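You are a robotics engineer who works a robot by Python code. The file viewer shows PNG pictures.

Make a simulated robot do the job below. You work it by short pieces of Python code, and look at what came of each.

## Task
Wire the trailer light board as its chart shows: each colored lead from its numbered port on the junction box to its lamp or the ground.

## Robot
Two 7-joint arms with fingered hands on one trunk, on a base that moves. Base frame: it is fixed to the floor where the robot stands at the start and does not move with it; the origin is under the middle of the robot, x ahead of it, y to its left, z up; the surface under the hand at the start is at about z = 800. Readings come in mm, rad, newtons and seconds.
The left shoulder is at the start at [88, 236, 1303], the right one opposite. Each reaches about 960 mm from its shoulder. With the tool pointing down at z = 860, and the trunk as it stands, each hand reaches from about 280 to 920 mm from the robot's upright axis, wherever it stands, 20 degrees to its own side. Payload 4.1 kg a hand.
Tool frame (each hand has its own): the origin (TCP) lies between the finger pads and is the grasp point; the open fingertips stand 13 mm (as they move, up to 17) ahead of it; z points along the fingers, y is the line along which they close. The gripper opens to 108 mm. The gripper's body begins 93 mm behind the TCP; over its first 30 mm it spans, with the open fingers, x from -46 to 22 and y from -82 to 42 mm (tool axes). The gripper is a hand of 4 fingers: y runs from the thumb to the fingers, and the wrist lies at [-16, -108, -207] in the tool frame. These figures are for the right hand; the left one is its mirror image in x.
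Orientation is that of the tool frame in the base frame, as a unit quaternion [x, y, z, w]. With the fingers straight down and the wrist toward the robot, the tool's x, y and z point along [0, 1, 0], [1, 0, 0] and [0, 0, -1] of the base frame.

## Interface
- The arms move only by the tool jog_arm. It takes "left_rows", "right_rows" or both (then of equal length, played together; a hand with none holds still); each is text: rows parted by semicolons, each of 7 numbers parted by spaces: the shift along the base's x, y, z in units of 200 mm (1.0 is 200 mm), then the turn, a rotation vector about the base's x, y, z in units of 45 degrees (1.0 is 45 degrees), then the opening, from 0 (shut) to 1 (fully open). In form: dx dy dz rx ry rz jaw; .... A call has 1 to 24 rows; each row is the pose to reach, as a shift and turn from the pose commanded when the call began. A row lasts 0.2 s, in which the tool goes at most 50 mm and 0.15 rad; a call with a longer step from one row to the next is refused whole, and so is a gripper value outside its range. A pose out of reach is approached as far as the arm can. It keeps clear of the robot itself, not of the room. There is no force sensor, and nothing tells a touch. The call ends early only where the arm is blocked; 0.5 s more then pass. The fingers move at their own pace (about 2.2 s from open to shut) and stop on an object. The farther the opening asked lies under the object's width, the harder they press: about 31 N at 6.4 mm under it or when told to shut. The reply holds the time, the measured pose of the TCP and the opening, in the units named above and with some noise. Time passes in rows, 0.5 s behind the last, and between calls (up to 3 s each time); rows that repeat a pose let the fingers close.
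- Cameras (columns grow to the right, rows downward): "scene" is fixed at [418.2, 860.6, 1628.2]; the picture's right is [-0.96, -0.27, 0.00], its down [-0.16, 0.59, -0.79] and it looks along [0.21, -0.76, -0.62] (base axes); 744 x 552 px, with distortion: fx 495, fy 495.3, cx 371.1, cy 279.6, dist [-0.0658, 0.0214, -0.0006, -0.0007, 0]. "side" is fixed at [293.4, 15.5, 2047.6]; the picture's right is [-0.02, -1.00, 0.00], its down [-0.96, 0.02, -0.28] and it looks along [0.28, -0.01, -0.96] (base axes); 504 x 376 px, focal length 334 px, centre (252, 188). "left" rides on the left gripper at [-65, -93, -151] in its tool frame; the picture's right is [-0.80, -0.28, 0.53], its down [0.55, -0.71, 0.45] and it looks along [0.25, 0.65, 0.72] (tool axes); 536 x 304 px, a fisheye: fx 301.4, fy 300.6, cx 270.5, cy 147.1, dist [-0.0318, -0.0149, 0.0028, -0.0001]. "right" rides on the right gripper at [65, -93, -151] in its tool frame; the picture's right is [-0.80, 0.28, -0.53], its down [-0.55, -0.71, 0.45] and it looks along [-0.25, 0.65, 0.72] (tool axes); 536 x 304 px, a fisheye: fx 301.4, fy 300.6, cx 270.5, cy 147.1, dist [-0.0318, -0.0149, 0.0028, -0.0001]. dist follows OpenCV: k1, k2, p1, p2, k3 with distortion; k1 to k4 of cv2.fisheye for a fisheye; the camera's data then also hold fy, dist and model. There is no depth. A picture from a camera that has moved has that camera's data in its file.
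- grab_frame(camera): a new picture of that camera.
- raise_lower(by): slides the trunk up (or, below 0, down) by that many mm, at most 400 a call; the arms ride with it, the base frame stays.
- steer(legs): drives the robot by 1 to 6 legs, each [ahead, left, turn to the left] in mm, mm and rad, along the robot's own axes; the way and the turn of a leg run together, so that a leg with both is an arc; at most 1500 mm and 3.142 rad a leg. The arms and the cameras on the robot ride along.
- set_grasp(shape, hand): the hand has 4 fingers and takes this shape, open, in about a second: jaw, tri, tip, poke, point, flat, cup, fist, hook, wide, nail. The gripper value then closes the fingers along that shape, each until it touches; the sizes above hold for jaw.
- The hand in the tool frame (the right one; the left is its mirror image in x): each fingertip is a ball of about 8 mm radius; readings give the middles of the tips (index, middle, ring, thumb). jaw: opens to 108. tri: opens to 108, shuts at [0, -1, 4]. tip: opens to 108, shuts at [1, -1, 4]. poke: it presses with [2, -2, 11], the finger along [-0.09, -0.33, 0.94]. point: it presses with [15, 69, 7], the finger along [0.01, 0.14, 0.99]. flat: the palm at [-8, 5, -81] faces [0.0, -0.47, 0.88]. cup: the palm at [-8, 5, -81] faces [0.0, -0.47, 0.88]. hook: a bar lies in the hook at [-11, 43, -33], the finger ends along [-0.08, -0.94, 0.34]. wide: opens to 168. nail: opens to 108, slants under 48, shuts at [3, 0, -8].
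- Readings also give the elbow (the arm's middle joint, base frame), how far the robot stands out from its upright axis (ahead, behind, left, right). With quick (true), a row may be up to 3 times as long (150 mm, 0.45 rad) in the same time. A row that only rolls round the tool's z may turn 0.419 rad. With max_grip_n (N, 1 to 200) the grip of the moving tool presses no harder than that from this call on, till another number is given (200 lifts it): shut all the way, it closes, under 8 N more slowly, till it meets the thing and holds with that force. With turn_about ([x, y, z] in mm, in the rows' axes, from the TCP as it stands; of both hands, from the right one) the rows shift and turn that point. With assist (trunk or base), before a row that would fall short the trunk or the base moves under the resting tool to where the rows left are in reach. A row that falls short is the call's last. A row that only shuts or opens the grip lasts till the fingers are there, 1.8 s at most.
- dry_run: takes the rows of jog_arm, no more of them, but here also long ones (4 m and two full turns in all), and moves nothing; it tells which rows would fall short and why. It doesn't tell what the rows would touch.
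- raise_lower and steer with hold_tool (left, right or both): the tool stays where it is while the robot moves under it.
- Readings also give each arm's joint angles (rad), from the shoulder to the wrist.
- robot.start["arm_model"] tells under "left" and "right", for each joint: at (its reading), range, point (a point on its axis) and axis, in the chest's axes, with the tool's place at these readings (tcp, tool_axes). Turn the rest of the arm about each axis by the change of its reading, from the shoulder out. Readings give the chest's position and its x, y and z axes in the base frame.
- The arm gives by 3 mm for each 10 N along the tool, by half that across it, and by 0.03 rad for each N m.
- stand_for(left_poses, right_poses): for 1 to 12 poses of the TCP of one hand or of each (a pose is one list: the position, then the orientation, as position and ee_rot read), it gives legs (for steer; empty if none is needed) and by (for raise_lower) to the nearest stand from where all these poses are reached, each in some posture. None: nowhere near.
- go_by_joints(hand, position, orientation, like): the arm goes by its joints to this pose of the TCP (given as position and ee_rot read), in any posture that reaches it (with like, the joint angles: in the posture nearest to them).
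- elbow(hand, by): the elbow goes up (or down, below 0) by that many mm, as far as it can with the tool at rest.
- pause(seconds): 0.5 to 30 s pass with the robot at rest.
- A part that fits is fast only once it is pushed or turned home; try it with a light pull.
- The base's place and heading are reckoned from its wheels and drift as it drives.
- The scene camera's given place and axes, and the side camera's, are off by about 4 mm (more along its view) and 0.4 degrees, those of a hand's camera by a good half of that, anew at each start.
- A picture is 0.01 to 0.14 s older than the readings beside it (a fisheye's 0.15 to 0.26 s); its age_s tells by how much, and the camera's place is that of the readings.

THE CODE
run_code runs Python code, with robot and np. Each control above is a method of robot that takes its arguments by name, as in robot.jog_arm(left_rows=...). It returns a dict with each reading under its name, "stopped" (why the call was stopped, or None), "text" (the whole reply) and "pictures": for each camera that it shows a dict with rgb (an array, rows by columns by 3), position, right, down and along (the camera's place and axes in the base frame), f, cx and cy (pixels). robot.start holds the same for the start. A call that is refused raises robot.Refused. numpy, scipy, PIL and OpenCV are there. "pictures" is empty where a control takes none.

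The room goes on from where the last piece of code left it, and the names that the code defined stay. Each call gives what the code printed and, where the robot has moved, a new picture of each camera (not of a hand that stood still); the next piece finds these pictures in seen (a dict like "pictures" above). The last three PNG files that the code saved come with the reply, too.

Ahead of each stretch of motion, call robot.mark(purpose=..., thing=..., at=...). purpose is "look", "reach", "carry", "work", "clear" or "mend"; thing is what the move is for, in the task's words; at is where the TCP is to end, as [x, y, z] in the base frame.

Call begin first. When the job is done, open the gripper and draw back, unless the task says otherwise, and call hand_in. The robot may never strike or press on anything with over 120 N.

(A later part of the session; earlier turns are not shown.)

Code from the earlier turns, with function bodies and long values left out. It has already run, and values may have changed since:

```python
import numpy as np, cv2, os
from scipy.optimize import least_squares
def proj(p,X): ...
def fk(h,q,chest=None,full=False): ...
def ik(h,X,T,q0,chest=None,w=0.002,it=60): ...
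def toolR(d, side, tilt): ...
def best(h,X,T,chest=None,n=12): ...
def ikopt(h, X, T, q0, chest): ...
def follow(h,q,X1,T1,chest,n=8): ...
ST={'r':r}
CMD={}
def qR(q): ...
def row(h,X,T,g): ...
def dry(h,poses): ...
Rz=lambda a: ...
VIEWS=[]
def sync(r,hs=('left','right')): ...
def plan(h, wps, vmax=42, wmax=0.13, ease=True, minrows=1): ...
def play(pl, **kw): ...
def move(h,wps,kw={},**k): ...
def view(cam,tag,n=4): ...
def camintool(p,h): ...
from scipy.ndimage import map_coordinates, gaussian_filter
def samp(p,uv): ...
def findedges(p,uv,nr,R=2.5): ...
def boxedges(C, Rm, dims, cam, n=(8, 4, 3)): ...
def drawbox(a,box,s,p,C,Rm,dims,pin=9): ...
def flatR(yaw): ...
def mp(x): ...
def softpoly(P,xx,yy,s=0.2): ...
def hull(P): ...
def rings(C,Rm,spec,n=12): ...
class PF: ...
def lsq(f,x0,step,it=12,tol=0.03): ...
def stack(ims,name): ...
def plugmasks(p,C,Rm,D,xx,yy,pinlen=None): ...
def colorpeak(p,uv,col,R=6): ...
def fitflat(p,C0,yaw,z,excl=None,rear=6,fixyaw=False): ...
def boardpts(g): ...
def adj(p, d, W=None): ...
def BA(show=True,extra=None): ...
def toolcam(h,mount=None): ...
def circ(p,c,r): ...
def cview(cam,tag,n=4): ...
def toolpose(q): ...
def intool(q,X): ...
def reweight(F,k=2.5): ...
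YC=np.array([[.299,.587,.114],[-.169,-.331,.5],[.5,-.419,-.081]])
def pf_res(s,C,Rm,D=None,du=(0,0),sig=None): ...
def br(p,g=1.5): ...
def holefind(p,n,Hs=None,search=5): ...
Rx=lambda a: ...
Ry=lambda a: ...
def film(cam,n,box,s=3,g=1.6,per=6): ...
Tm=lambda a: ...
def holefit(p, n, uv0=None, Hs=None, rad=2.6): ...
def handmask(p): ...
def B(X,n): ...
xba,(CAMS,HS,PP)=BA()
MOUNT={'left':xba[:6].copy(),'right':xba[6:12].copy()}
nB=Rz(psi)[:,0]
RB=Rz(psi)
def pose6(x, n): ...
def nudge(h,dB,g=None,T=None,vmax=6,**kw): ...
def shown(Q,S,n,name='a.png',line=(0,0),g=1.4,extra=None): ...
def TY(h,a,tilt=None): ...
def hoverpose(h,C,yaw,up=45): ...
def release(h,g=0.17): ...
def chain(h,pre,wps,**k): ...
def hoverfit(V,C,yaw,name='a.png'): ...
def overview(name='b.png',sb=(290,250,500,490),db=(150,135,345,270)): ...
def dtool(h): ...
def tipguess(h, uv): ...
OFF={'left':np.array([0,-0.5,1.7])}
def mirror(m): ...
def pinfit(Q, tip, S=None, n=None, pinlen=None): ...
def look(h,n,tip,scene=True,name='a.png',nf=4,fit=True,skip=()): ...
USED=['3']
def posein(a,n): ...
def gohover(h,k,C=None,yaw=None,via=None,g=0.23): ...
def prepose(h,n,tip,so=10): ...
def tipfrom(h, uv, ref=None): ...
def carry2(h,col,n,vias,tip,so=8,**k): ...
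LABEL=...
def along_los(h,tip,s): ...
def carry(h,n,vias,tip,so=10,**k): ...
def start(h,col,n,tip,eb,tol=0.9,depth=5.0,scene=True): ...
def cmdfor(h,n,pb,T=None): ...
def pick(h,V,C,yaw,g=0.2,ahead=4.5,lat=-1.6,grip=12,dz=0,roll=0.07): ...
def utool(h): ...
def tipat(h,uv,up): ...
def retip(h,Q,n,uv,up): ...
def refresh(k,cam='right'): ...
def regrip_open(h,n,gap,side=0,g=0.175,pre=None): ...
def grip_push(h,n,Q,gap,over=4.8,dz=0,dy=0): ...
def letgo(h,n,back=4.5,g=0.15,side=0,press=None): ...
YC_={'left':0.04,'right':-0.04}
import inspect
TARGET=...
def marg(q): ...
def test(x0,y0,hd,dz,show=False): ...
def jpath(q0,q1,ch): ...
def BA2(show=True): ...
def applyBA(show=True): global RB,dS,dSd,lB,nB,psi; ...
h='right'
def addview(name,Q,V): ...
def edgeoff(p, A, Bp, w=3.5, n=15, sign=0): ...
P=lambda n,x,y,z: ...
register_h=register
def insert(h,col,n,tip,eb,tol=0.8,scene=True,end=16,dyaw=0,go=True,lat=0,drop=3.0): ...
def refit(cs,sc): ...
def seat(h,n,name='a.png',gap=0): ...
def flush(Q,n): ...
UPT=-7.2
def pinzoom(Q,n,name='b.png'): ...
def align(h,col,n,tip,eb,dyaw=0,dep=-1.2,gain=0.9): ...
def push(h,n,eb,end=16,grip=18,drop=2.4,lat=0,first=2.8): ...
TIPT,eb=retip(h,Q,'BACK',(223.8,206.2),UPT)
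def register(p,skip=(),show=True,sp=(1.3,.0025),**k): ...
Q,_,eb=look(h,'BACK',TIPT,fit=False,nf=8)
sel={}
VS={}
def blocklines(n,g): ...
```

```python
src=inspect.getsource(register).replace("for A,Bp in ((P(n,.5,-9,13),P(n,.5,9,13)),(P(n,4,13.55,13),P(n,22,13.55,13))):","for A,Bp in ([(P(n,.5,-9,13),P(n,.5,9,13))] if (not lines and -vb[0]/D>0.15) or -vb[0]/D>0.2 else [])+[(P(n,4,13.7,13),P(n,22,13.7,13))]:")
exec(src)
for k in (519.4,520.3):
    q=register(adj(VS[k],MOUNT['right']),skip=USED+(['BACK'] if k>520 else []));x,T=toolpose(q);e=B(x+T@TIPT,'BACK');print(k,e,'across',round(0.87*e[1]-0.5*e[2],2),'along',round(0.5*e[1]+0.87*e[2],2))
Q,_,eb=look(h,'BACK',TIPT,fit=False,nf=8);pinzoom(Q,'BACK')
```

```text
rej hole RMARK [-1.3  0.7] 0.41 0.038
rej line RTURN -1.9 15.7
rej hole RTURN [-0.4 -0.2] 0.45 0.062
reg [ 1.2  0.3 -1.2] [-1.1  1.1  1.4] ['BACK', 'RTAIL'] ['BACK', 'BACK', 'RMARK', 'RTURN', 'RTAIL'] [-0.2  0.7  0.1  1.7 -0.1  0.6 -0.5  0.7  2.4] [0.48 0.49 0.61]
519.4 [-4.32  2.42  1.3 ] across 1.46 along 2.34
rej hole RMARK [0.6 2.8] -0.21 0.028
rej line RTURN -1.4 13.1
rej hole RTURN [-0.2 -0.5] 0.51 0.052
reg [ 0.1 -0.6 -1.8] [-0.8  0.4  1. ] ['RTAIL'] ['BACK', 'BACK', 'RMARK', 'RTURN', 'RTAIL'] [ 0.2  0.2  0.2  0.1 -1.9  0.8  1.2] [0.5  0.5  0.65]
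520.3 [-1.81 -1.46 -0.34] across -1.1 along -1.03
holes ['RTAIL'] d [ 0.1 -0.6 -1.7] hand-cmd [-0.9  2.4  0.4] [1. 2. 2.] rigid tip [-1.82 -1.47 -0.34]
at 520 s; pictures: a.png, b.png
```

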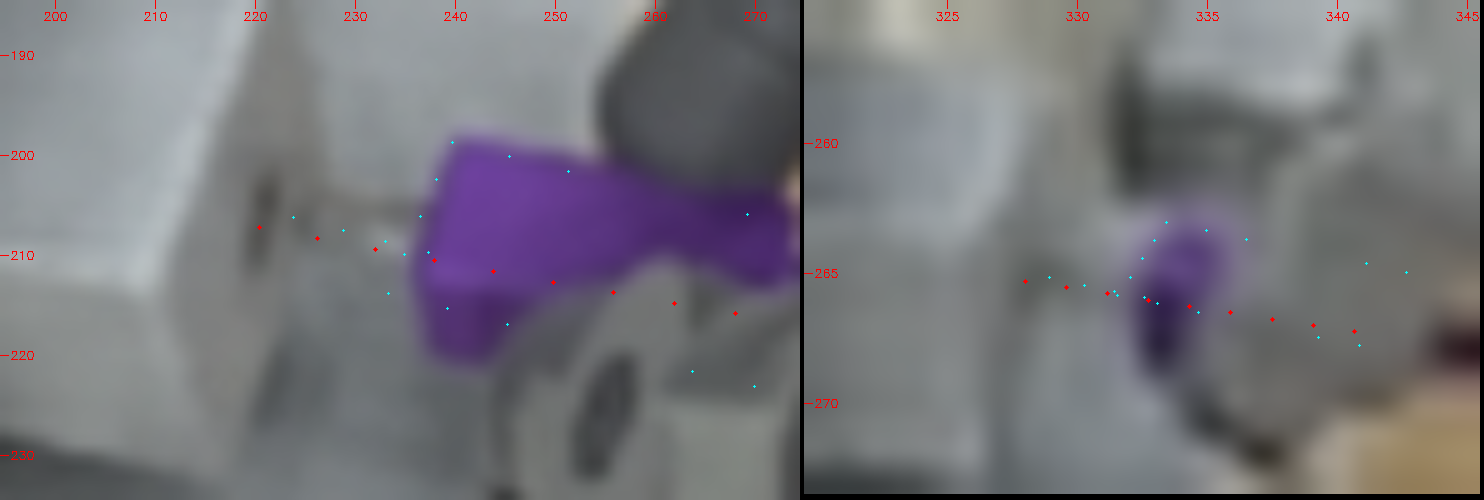

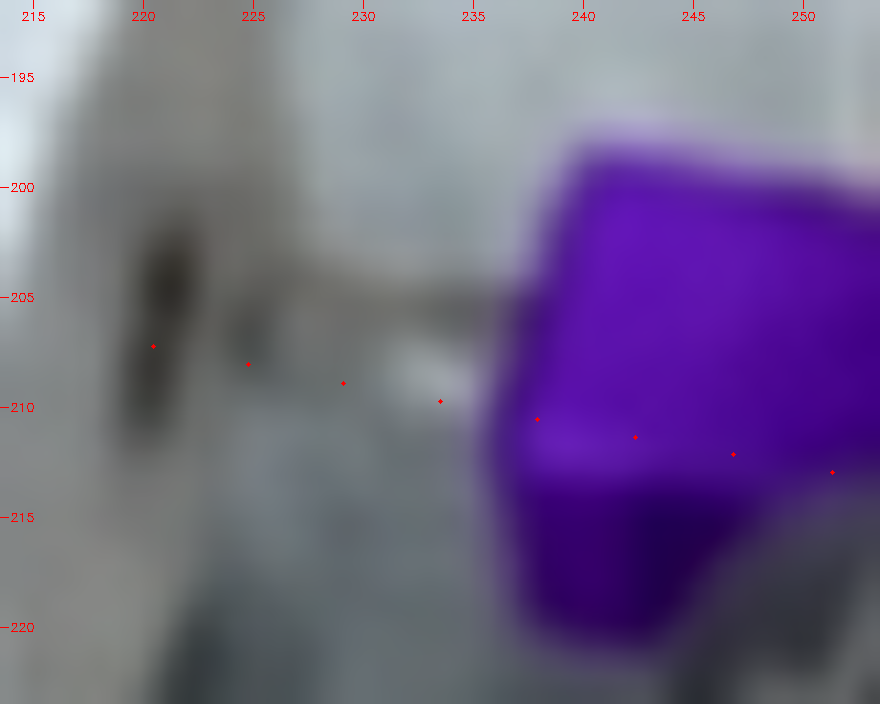

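```python
def push(h,n,eb,end=16,grip=18,drop=2.4,lat=0,first=2.8):
    X,T,_=CMD[h];Pt=lambda d,k,c=0.9:X+RB@[d-eb[0],k*lat-c*eb[1],-k*drop-c*eb[2]]
    if first: move(h,([(Pt(max(eb[0]+0.3,-1.2),0),T,0)] if np.hypot(*eb[1:])>0.7 else [])+[(Pt(first,0.1),T,0)],vmax=2.2)
    move(h,[(Pt(9,0.7),T,0),(Pt(end,1),T,0)],kw=dict(max_grip_n=grip),vmax=2.8)
    print(ST['r'][h+'_fingertips']);return seat(h,n)
Q=push(h,'BACK',np.array([-1.8,-1.1,-0.5]),end=16)
```

```text
right t 521.6 at [748.8, -44.1, 918.2] err [-1.4 -1.1  0. ] [0.002 0.003 0.004] w 6.7 elbow [314.6, -39.5, 1001.6] q [0.14, 0.351, 0.014, 1.618, -0.499, -1.632, 2.246] chest z 1353.5
right t 523.3 at [759.2, -41.8, 918.0] err [-4.2  0.9  2. ] [0.002 0.001 0.004] w 6.0 elbow [325.1, -38.2, 1006.2] q [0.164, 0.356, 0.017, 1.574, -0.497, -1.618, 2.251] chest z 1352.5
[[0.5, 10.1, 3.9], [-8.7, -2.9, -62.5], [-28.0, -4.8, -71.4], [0.4, -12.2, 3.4]]
holes [] hand-cmd [-6.1  2.5  1.4] tips [[-16.1, -10.9, 3.0], [-14.6, 11.3, 3.4]]
front edge -2.55 px (home -0.3..-1), contrast 16, block edge 0.80 (0.77)
at 523 s; pictures: scene, right, side, a.png
```

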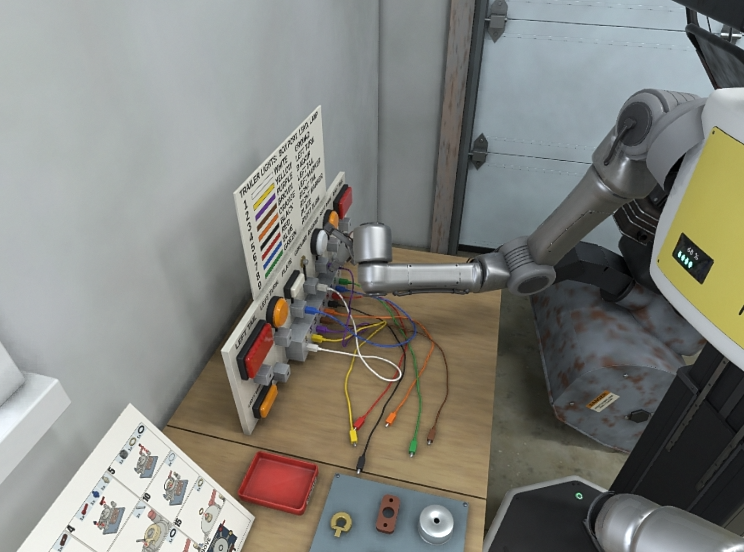

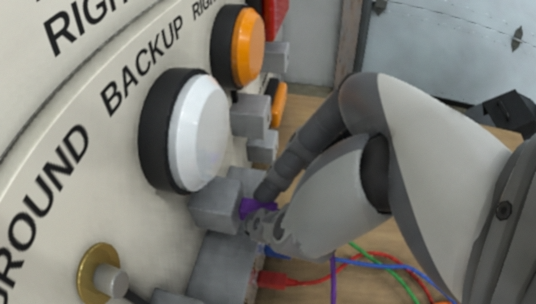

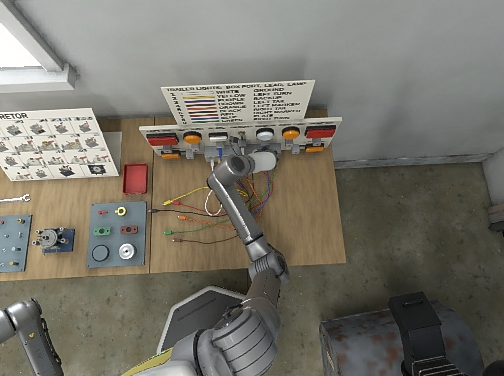

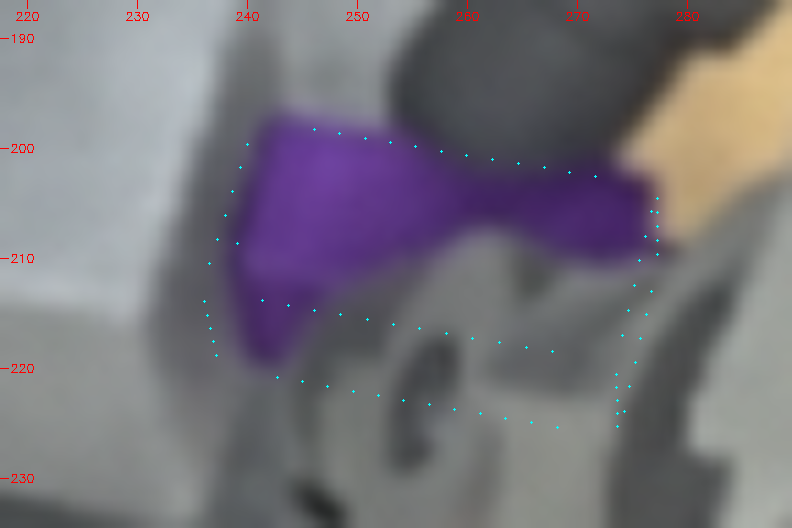

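```python
robot.mark(purpose="clear",thing="purple lead's plug in the backup lamp's socket",at=[float(v) for v in CMD[h][0]+RB@[-33,14,46]])
Q=letgo(h,'BACK',back=6.3,g=0.19,side=0,press=[2.0,0.7,0]);flush(Q,'BACK')
sc,sd=overview('a.png')
```

```text
right t 525.8 at [730.2, -30.3, 959.8] err [ 0.4 -1.5 -2.5] [ 0.002 -0.001 -0.004] w 29.6 elbow [319.1, -41.1, 1001.7] q [0.141, 0.349, 0.002, 1.758, -0.515, -1.768, 2.192] chest z 1351.7
['RTAIL']
BACK: front edge 0.31 px, contrast 18, block edge 0.68
at 526 s; pictures: scene, right, side, c.png, a.png
```

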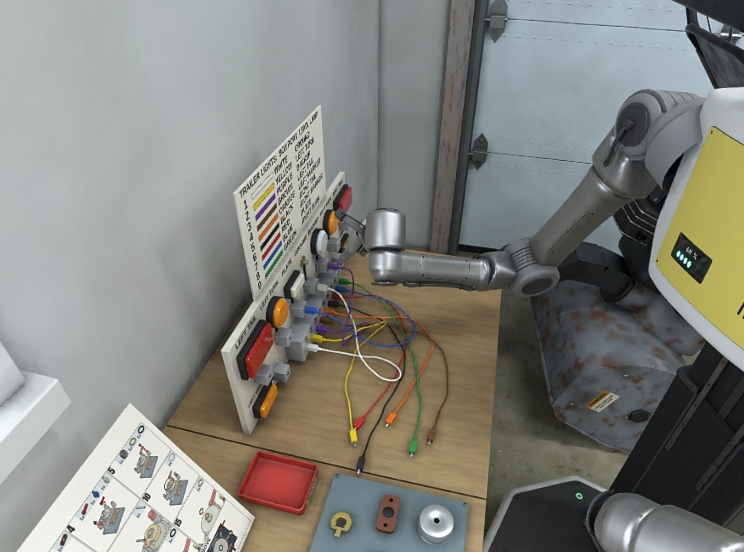

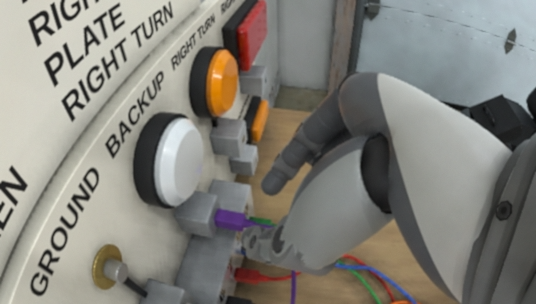

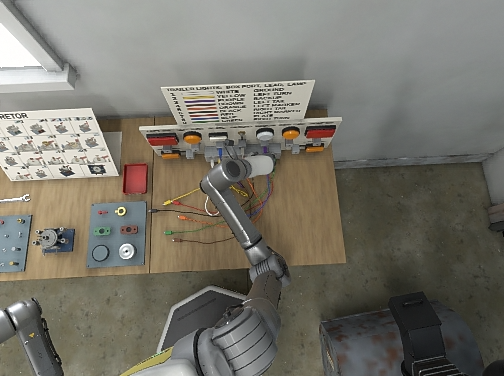

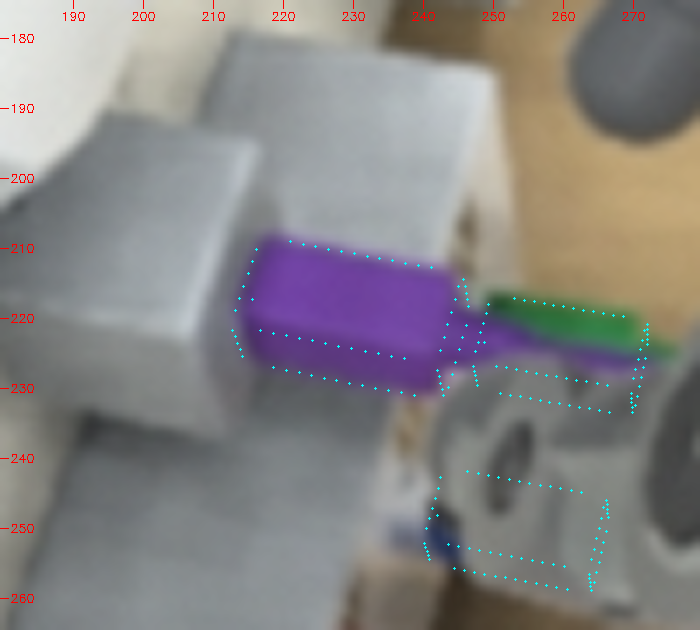

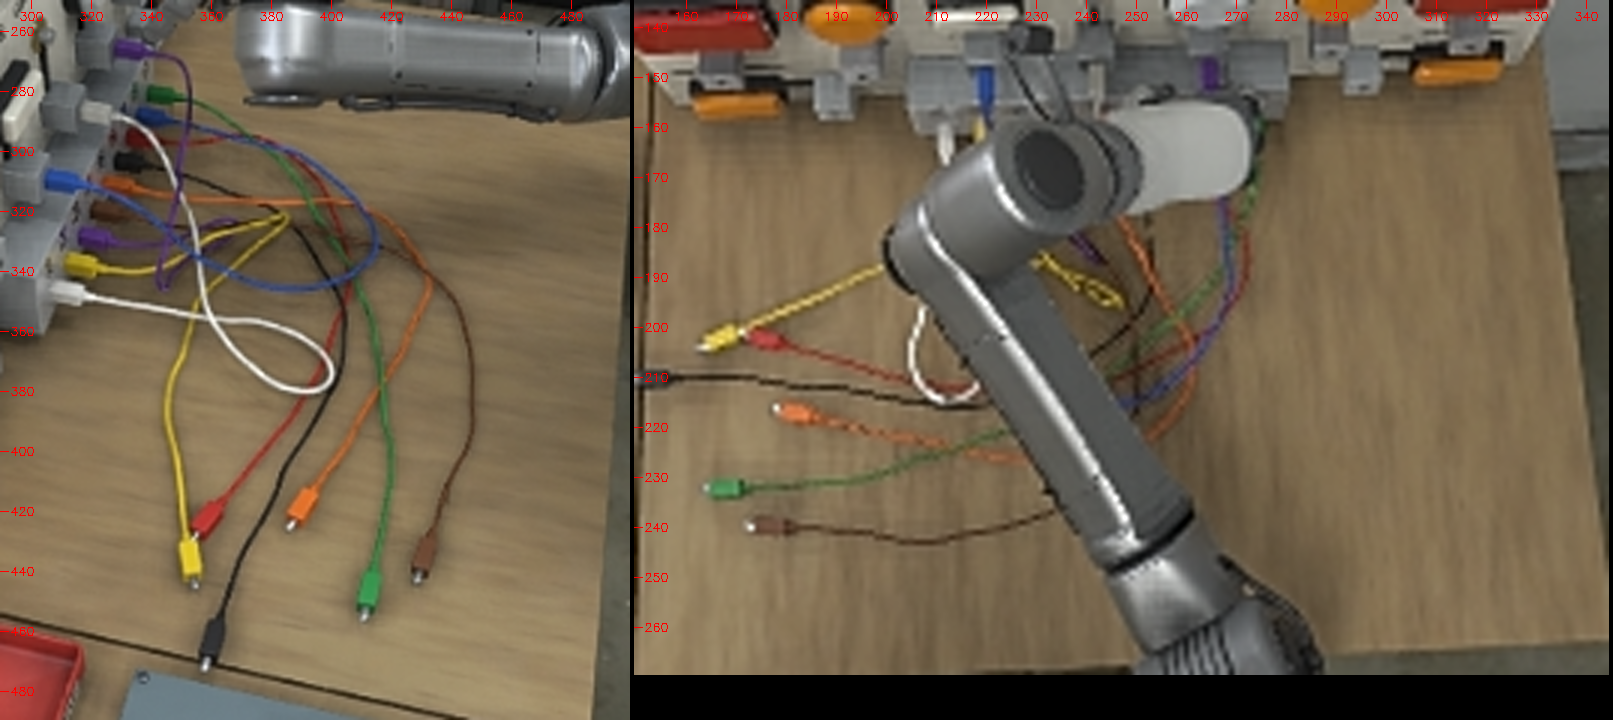

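```python
refit(['orange'],sc)
out=gohover(h,('orange','L'),via=[((650,60,990),TY(h,0.35),0.22),((540,200,930),TY(h,1.05),0.2)],g=0.19)
if out: VH,Cg,yg=out
```

```text
orange [540.9 277.5 806.2] 1.29 4.7
right t 528.9 at [514.0, 262.4, 850.4] err [ 0.4 -0.  -1.1] [-0.003  0.003  0.   ] w 20.6 elbow [190.8, -111.9, 1000.7] q [-0.209, 0.422, -0.663, 2.009, -0.483, -1.018, 1.847] chest z 1353.9
plug [539.4 276.2 806.2] yaw 1.29 rms 3.52 hand-cmd [-1.   1.6 -0.9]
at 529 s; pictures: scene, right, side, a.png
```

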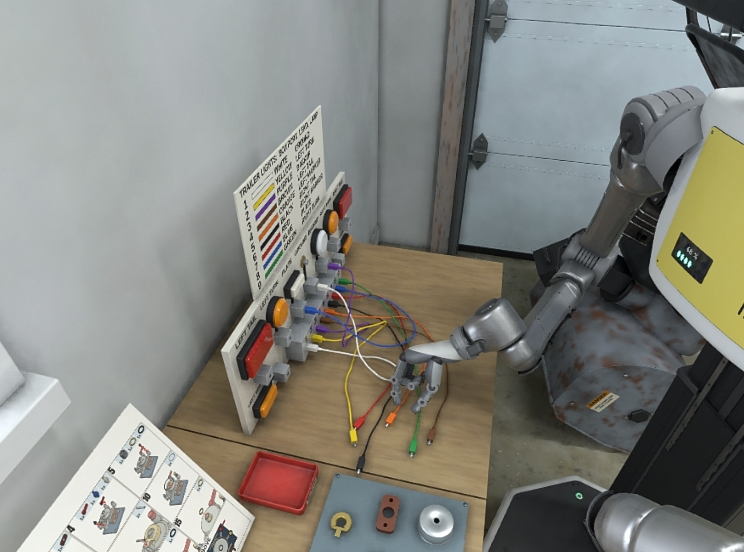

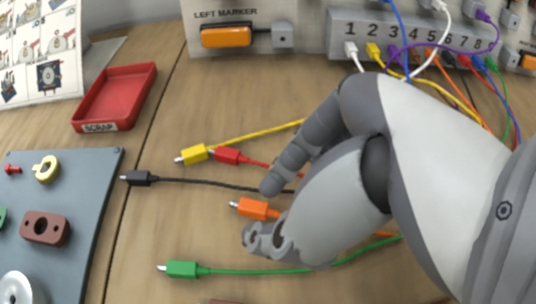

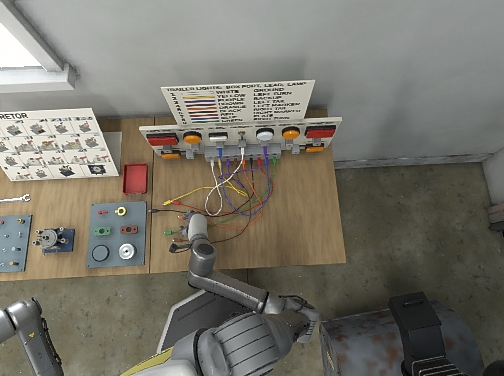

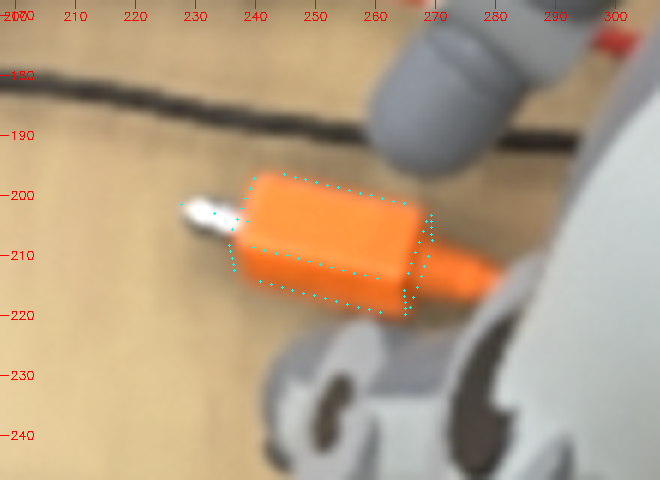

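```python
VG=pick(h,VH,Cg,yg,ahead=5,dz=0.3,lat=-0.2,g=0.165)
```

```text
right t 531.9 at [540.8, 272.4, 812.6] err [1.7 1.9 1.6] [ 0.005 -0.003  0.002] w 8.1 elbow [206.1, -98.1, 991.4] q [-0.148, 0.398, -0.634, 1.864, -0.403, -0.948, 1.878] chest z 1353.7
[[1.7, 10.4, 3.8], [-9.3, -3.6, -58.1], [-26.7, -6.9, -65.4], [-1.0, -13.4, 3.7]] hand z 811.9
at 532 s; pictures: scene, right, side, a.png
```

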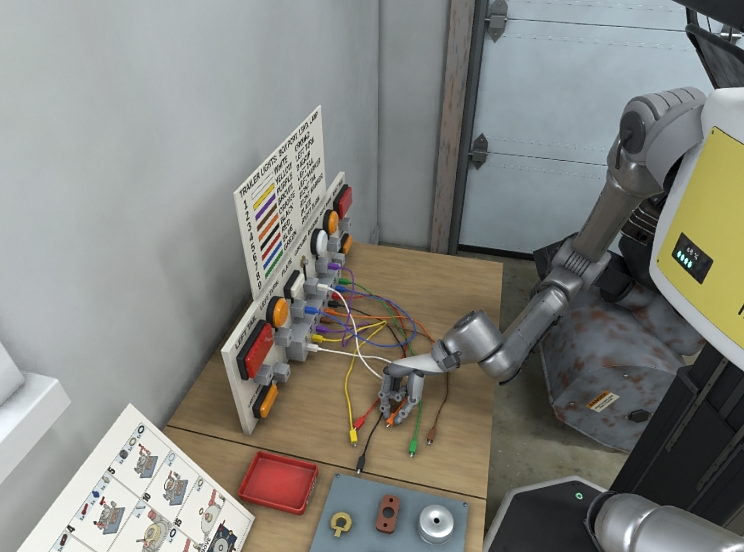

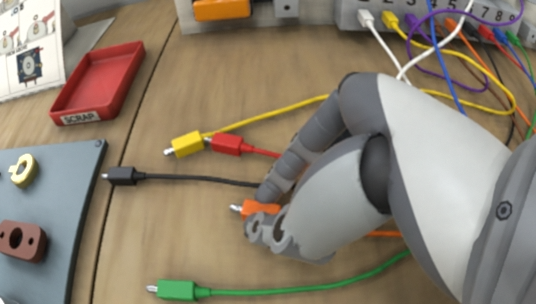

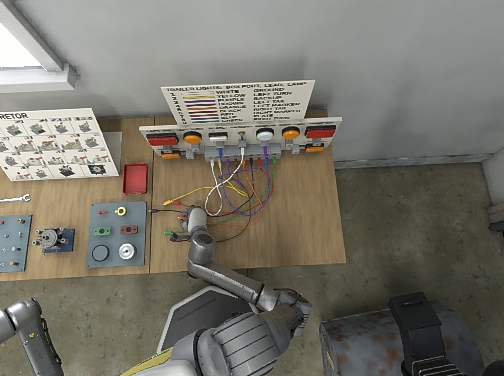

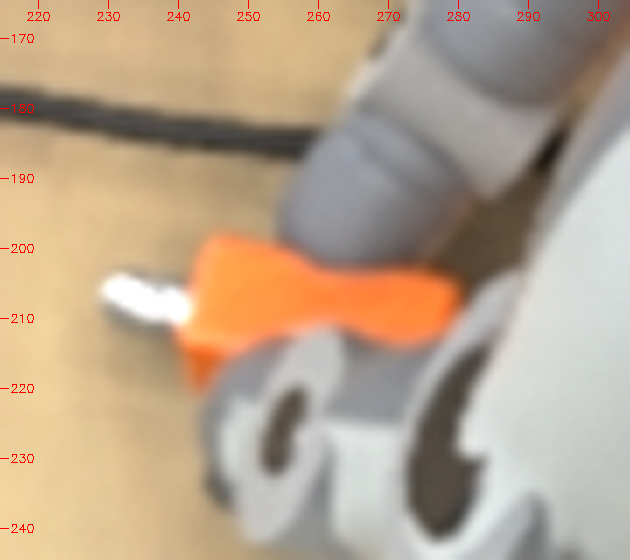

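```python
def inhand(uv,up):
    tip=tipat(h,uv,up);f=np.array(ST['r'][h+'_fingertips']);ym=(f[0,1]+f[3,1])/2;print('tip',tip.round(1),'in-hand yaw',round((ym-tip[1])/26,3));return tip
UPT=-6.4;TIPT=inhand((229.0,206.3),UPT)
YC_['right']=-0.045;OFF['right']=np.array([-0.6,2.4,-0.2])
out=carry2(h,'orange','LMARK',[((550,262,890),1.1),((610,245,920),0.6),((680,245,875),0.12)],TIPT,so=5.5)
if out: Q,_,eb=out;pinzoom(Q,'LMARK');print(Q['lines'])
```

```text
tip [16.7 -2.1 19.5] in-hand yaw 0.022
17 every row is in reach
right t 535.9 at [738.8, 244.2, 846.5] err [-0.1  0.6  0.2] [ 0.001  0.002 -0.   ] w 5.8 elbow [353.4, 137.1, 1021.6] q [0.463, 0.033, -0.3, 1.068, -0.649, -1.674, 2.649] chest z 1353.6
holes ['LMARK', 'LTURN'] d [-0.6  0.1 -1.3] hand-cmd [-0.4  3.3  0.1] [-0.  0. -1.] rigid tip [-5.26  0.83  0.3 ]
['LMARK', 'LMARK']
at 536 s; pictures: scene, right, side, a.png, b.png
```

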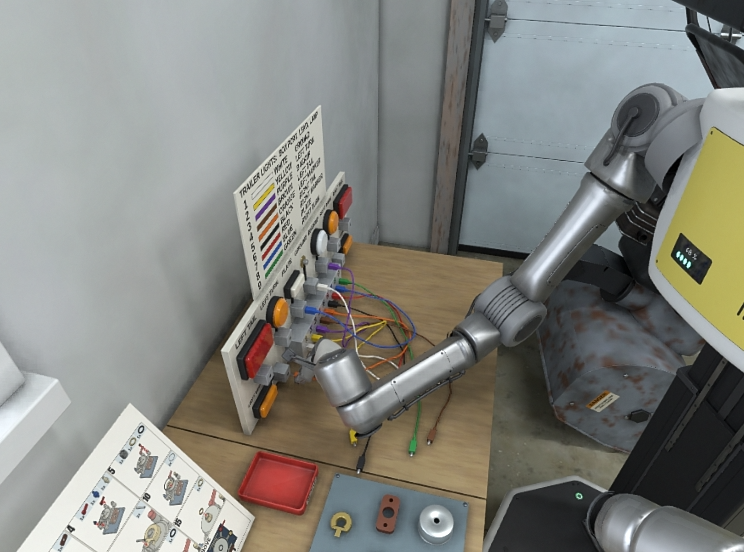

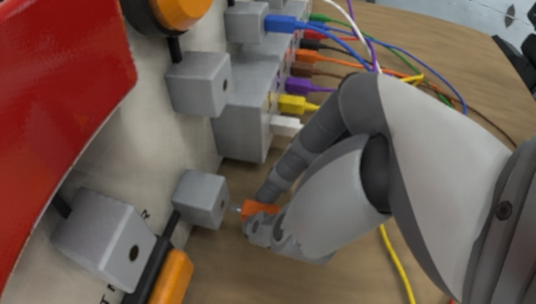

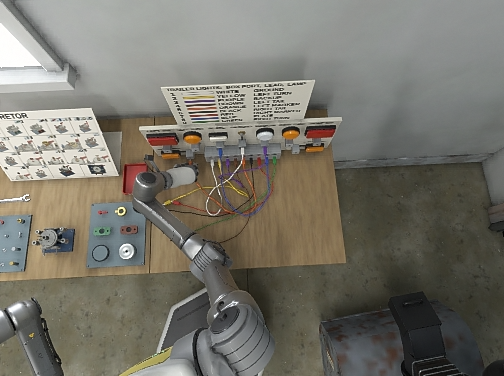

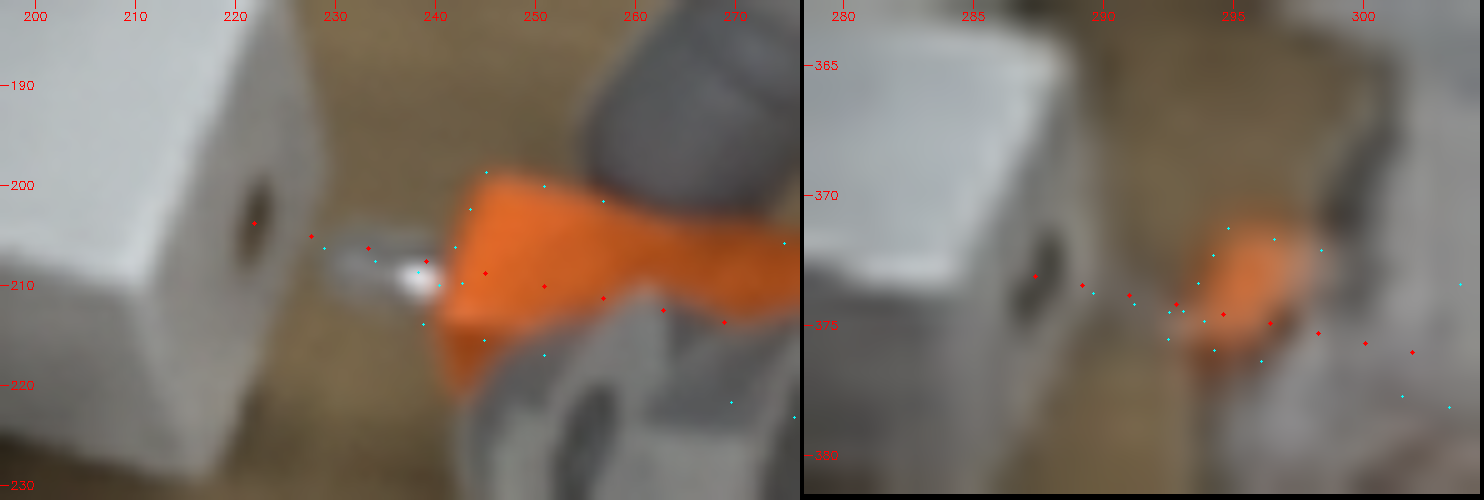

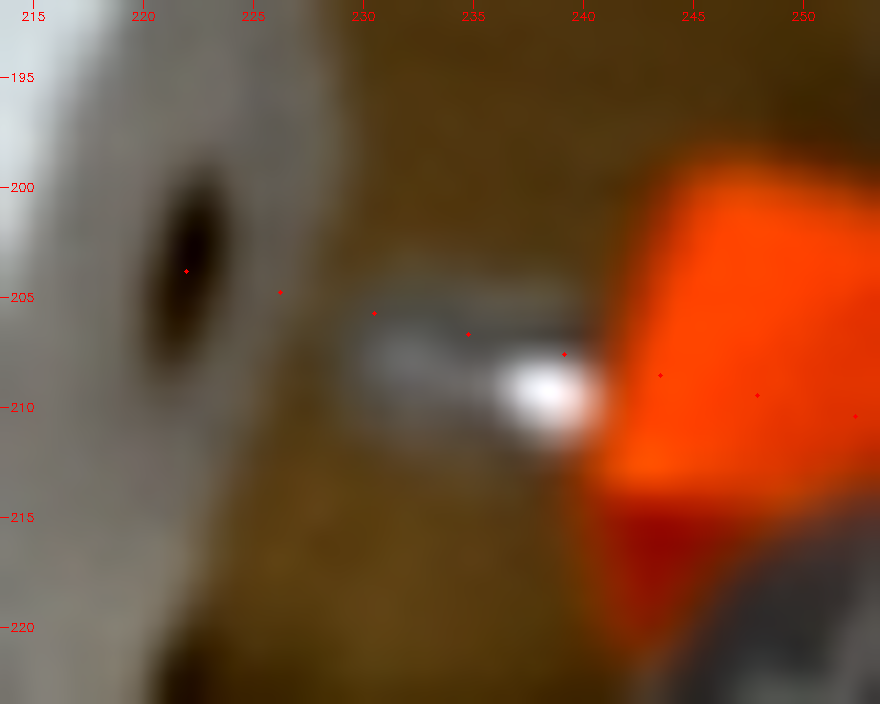

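```python
TIPT,eb=retip(h,Q,'LMARK',(228.8,206.9),UPT)
Q,eb=align(h,'orange','LMARK',TIPT,eb,gain=0.5);pinzoom(Q,'LMARK')
if np.hypot(*eb[1:])<1.4: Q=push(h,'LMARK',eb,end=16.6)
```

```text
tip [16.7 -2.5 19.5] [-5.28  1.31  0.3 ]
right t 536.8 at [743.5, 244.0, 844.9] err [ 0.5  1.  -1.3] [0.002 0.001 0.002] w 5.8 elbow [352.3, 135.8, 1022.1] q [0.471, 0.037, -0.297, 1.052, -0.646, -1.663, 2.653] chest z 1353.6
holes [] d [-0.1 -0.1  0. ] hand-cmd [ 0.2  2.3 -3. ] [2. 2. 0.] rigid tip [-0.62 -0.3  -3.01]
across the line of sight 1.24 along -2.77
at 537 s; pictures: scene, right, side, a.png, b.png
```

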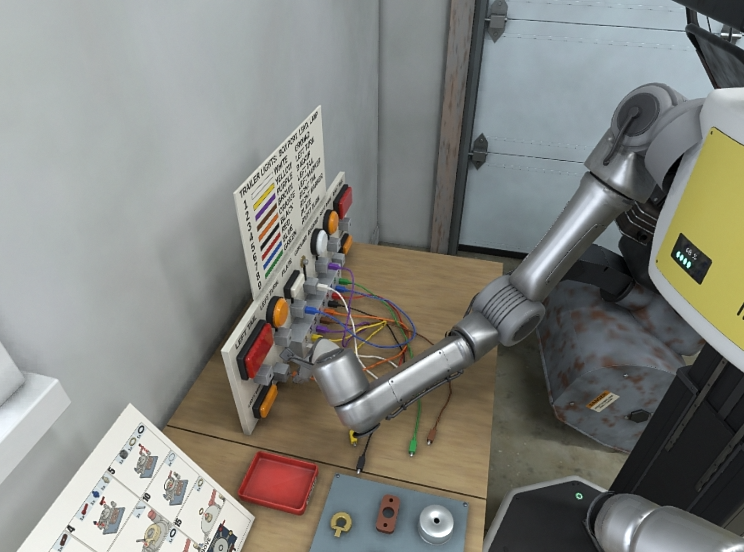

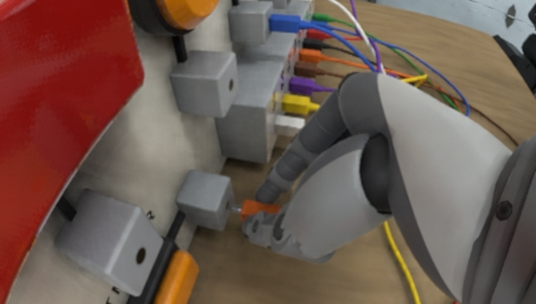

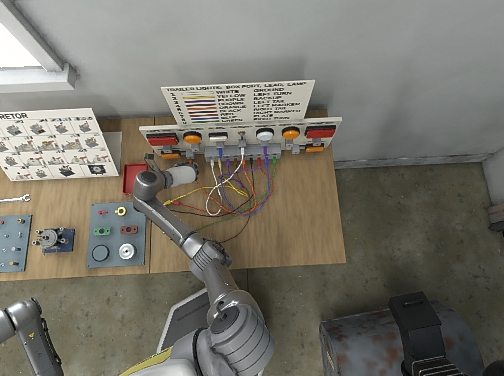

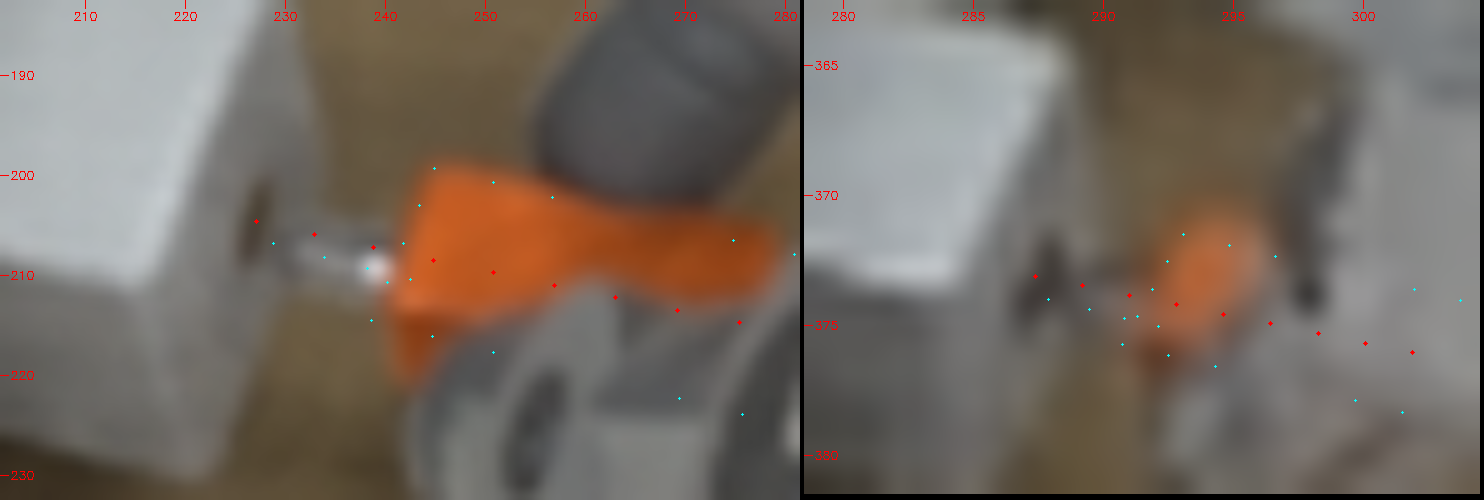

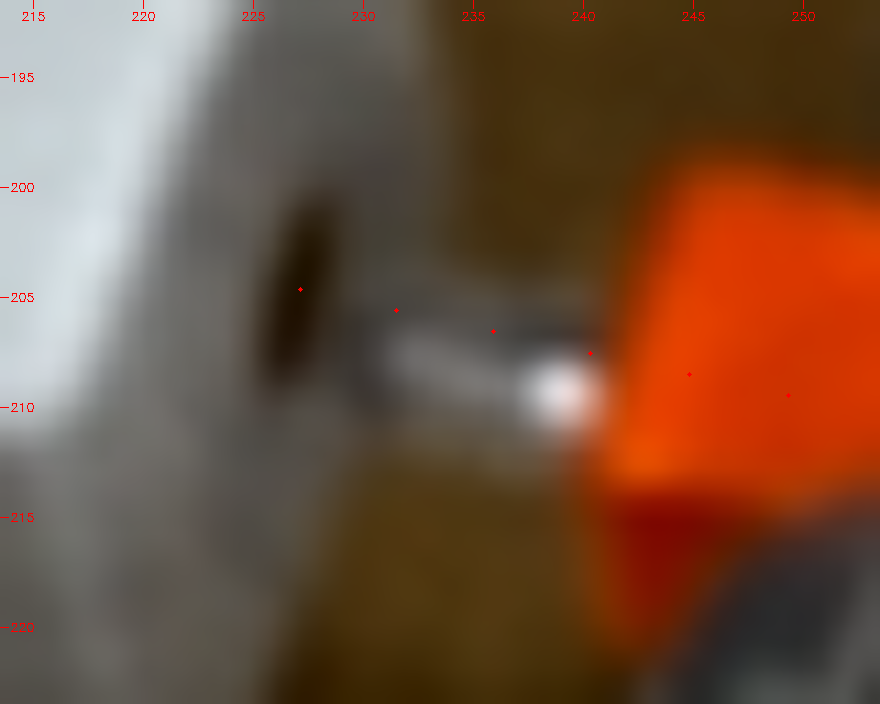

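```python
def holesfit(V,ns,q=None,show=True,sp=(1.5,.003)):
    q=V if q is None else q;obs={}
    for n in ns:
        uv=proj(q,HS[n])[0];g=V['frgb']@YC[0];dog=(gaussian_filter(g,5)-gaussian_filter(g,1.5))/gaussian_filter(g,5)
        sh=np.array([(a,b) for a in np.arange(-5,5.1,.5) for b in np.arange(-5,5.1,.5)]);k=np.argmax(map_coordinates(dog,[uv[1]+sh[:,1],uv[0]+sh[:,0]],order=1)-0.002*(sh**2).sum(1))
        u,c,e=holefit(V,n,uv+sh[k],rad=3.0);obs[n]=(u,c,e)
        if show: print(n,(u-uv).round(1),round(c,2),round(e,3))
    def f(d): return np.r_[d/np.repeat(sp,3),((proj(adj(V,d),[HS[n] for n in ns])-[obs[n][0] for n in ns])/.3).ravel()]
    o=least_squares(f,np.zeros(6),x_scale=[1,1,1,.003,.003,.003]);q=dict(adj(V,o.x));q['obs']=obs;q['d']=o.x
    if show: print(o.x[:3].round(1),(o.x[3:]*1e3).round(1),(o.fun[6:]*.3).round(2),np.sqrt(np.diag(np.linalg.inv(o.jac.T@o.jac)))[:3].round(2))
    return q
V0=adj([p for p in VIEWS if p['tag']=='atLMARK' and p['cam']=='right'][0],MOUNT['right']);V=cview(h,'x',8)
for v in (V0,V):
    q=holesfit(v,['LMARK','LTURN','LTAIL'],register(v,skip=USED,show=False));x,T=toolpose(q);e=B(x+T@TIPT,'LMARK');print(e,'across',round(0.87*e[1]-0.5*e[2],2),'along',round(0.5*e[1]+0.87*e[2],2))
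```

```text
LMARK [ 0.  -0.1] 0.54 0.016
LTURN [-0.   0.2] 0.71 0.039
LTAIL [0.  1.1] 0.84 0.061
[-0.7 -0.4 -0.9] [-2.5 -0.2  0.3] [-0.    0.28 -0.01 -0.11  0.   -0.1 ] [0.37 0.37 0.31]
[-5.14  1.07  0.13] across 0.87 along 0.65
LMARK [-0.   0.1] 0.46 0.025
LTURN [-0.3  2. ] 0.65 0.023
LTAIL [ 1.7 -0.7] 0.83 0.051
[ 0.3 -0.7 -2.4] [ 0.5 -0.2  0.6] [-0.05  0.06  0.06 -0.1  -0.01  0.03] [0.36 0.37 0.31]
[-1.34  0.67 -0.83] across 1.0 along -0.39
at 537 s; pictures: none, as the robot has not moved
```

```python
Q=push(h,'LMARK',np.array([-1.34,0.67,-0.83]),end=16.4,drop=2.2)
```

```text
right t 538.1 at [746.4, 243.4, 845.4] err [-0.7  0.9 -1.3] [ 0.001  0.003 -0.   ] w 8.0 elbow [359.9, 136.3, 1026.3] q [0.482, 0.051, -0.316, 1.042, -0.618, -1.667, 2.662] chest z 1354.8
right t 539.8 at [753.3, 243.6, 846.6] err [-7.4  0.8  1.9] [ 0.001  0.006 -0.   ] w 7.3 elbow [371.8, 137.9, 1033.8] q [0.51, 0.054, -0.309, 0.997, -0.604, -1.649, 2.667] chest z 1354.1
[[2.3, 8.9, 3.3], [-8.7, -2.8, -62.9], [-27.7, -4.1, -70.9], [1.8, -12.6, 2.5]]
holes ['LTURN'] hand-cmd [-6.6  2.9  1.5] tips [[-11.2, -10.8, 5.1], [-11.2, 10.7, 5.4]]
front edge -0.68 px (home -0.3..-1), contrast 17, block edge 0.92 (0.77)
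at 540 s; pictures: scene, right, side, a.png
```

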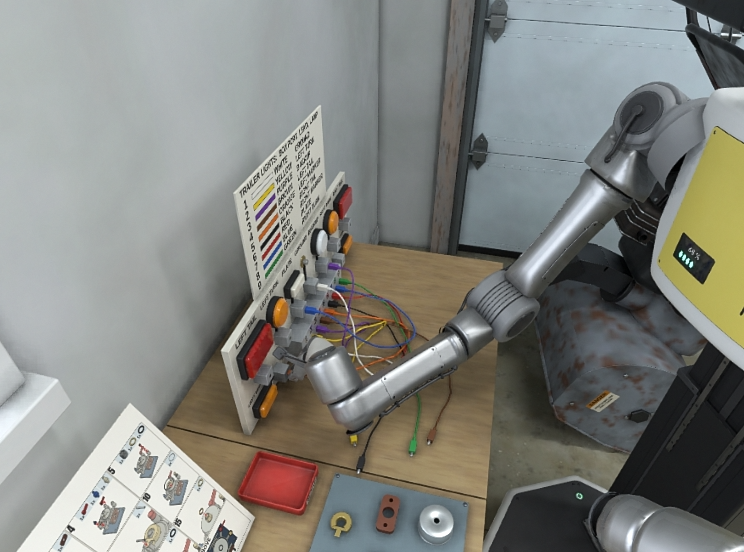

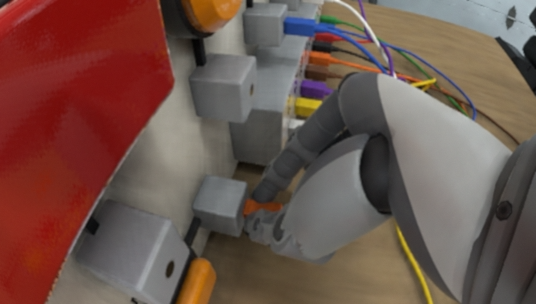

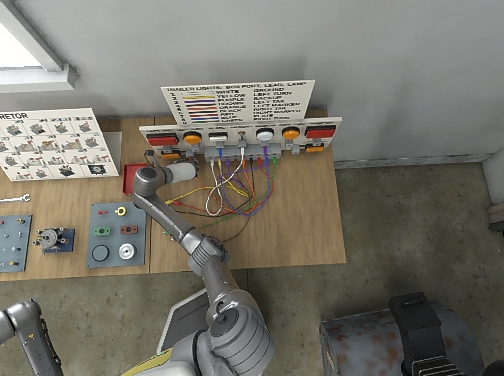

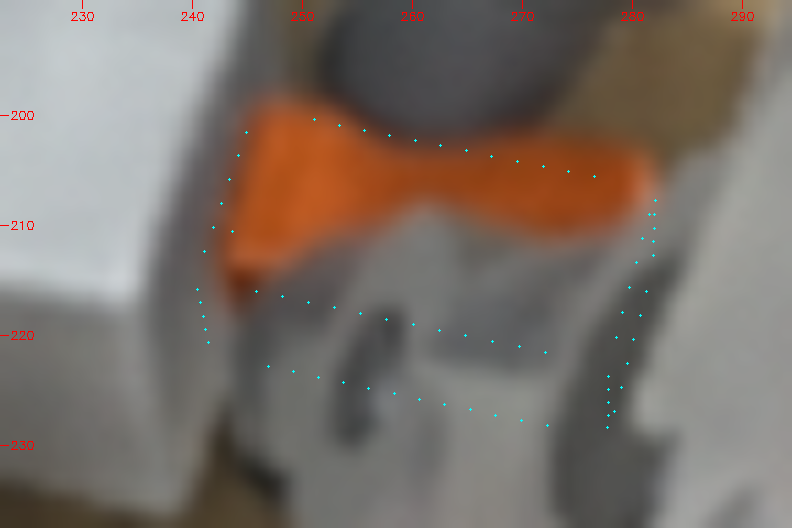

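```python
robot.mark(purpose="clear",thing="orange lead's plug in the left marker's socket",at=[float(v) for v in CMD[h][0]+RB@[-35,14,44]])
Q=letgo(h,'LMARK',back=8,g=0.19,side=0,press=[0,0.4,-1.8]);flush(Q,'LMARK')
sc,sd=overview('a.png')
```

```text
right t 542.5 at [726.4, 257.9, 890.1] err [1.  1.5 0.9] [0.    0.002 0.002] w 25.2 elbow [348.8, 141.8, 1020.0] q [0.463, 0.021, -0.311, 1.199, -0.667, -1.787, 2.578] chest z 1353.2
['LTURN', 'LTAIL']
LMARK: front edge -1.07 px, contrast 27, block edge 0.76
at 542 s; pictures: scene, right, side, c.png, a.png
```

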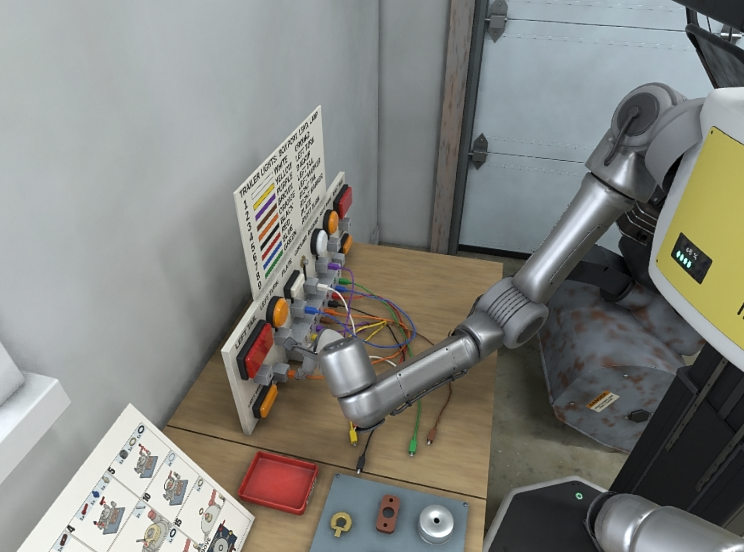

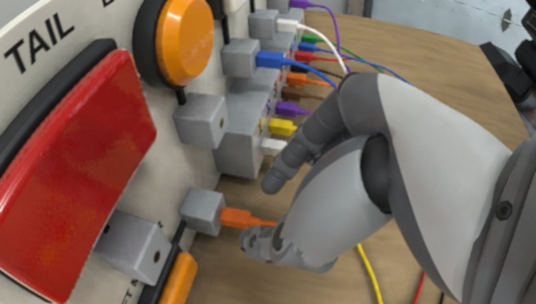

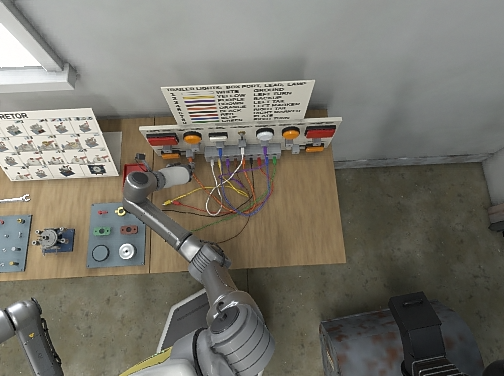

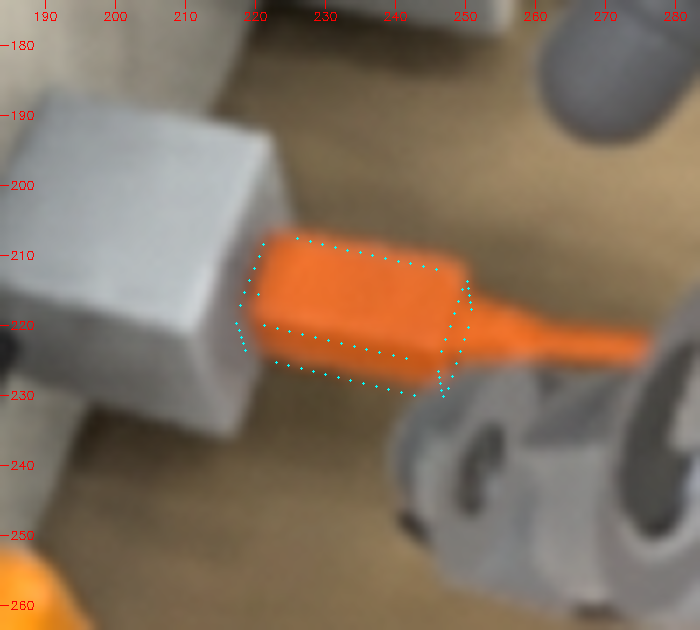

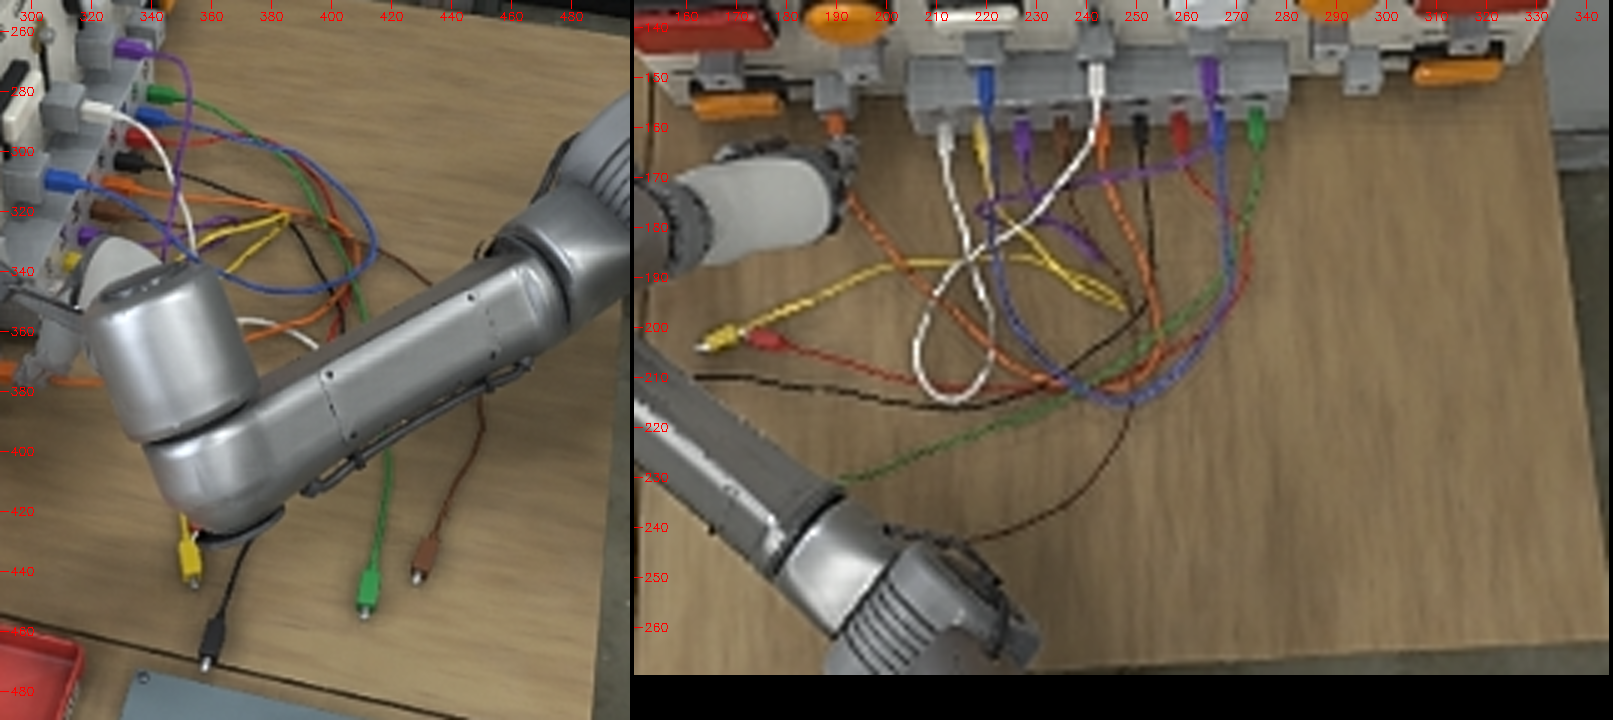

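```python
out=gohover(h,('yellow','L'),via=[((680,270,925),TY(h,0.55),0.22),((610,300,900),TY(h,1.55),0.2)],g=0.185)
if out: VH,Cg,yg=out
```

```text
right t 546.3 at [589.3, 307.3, 850.0] err [-0.8  0.4 -1.5] [-0.001 -0.001 -0.005] w 18.0 elbow [387.8, -150.4, 1088.3] q [0.222, 0.822, -0.874, 1.829, 0.298, -0.524, 1.375] chest z 1352.6
plug [599.6 334.6 806.2] yaw 2.02 rms 2.8 hand-cmd [-1.3  2.  -3.5]
at 546 s; pictures: scene, right, side, a.png
```

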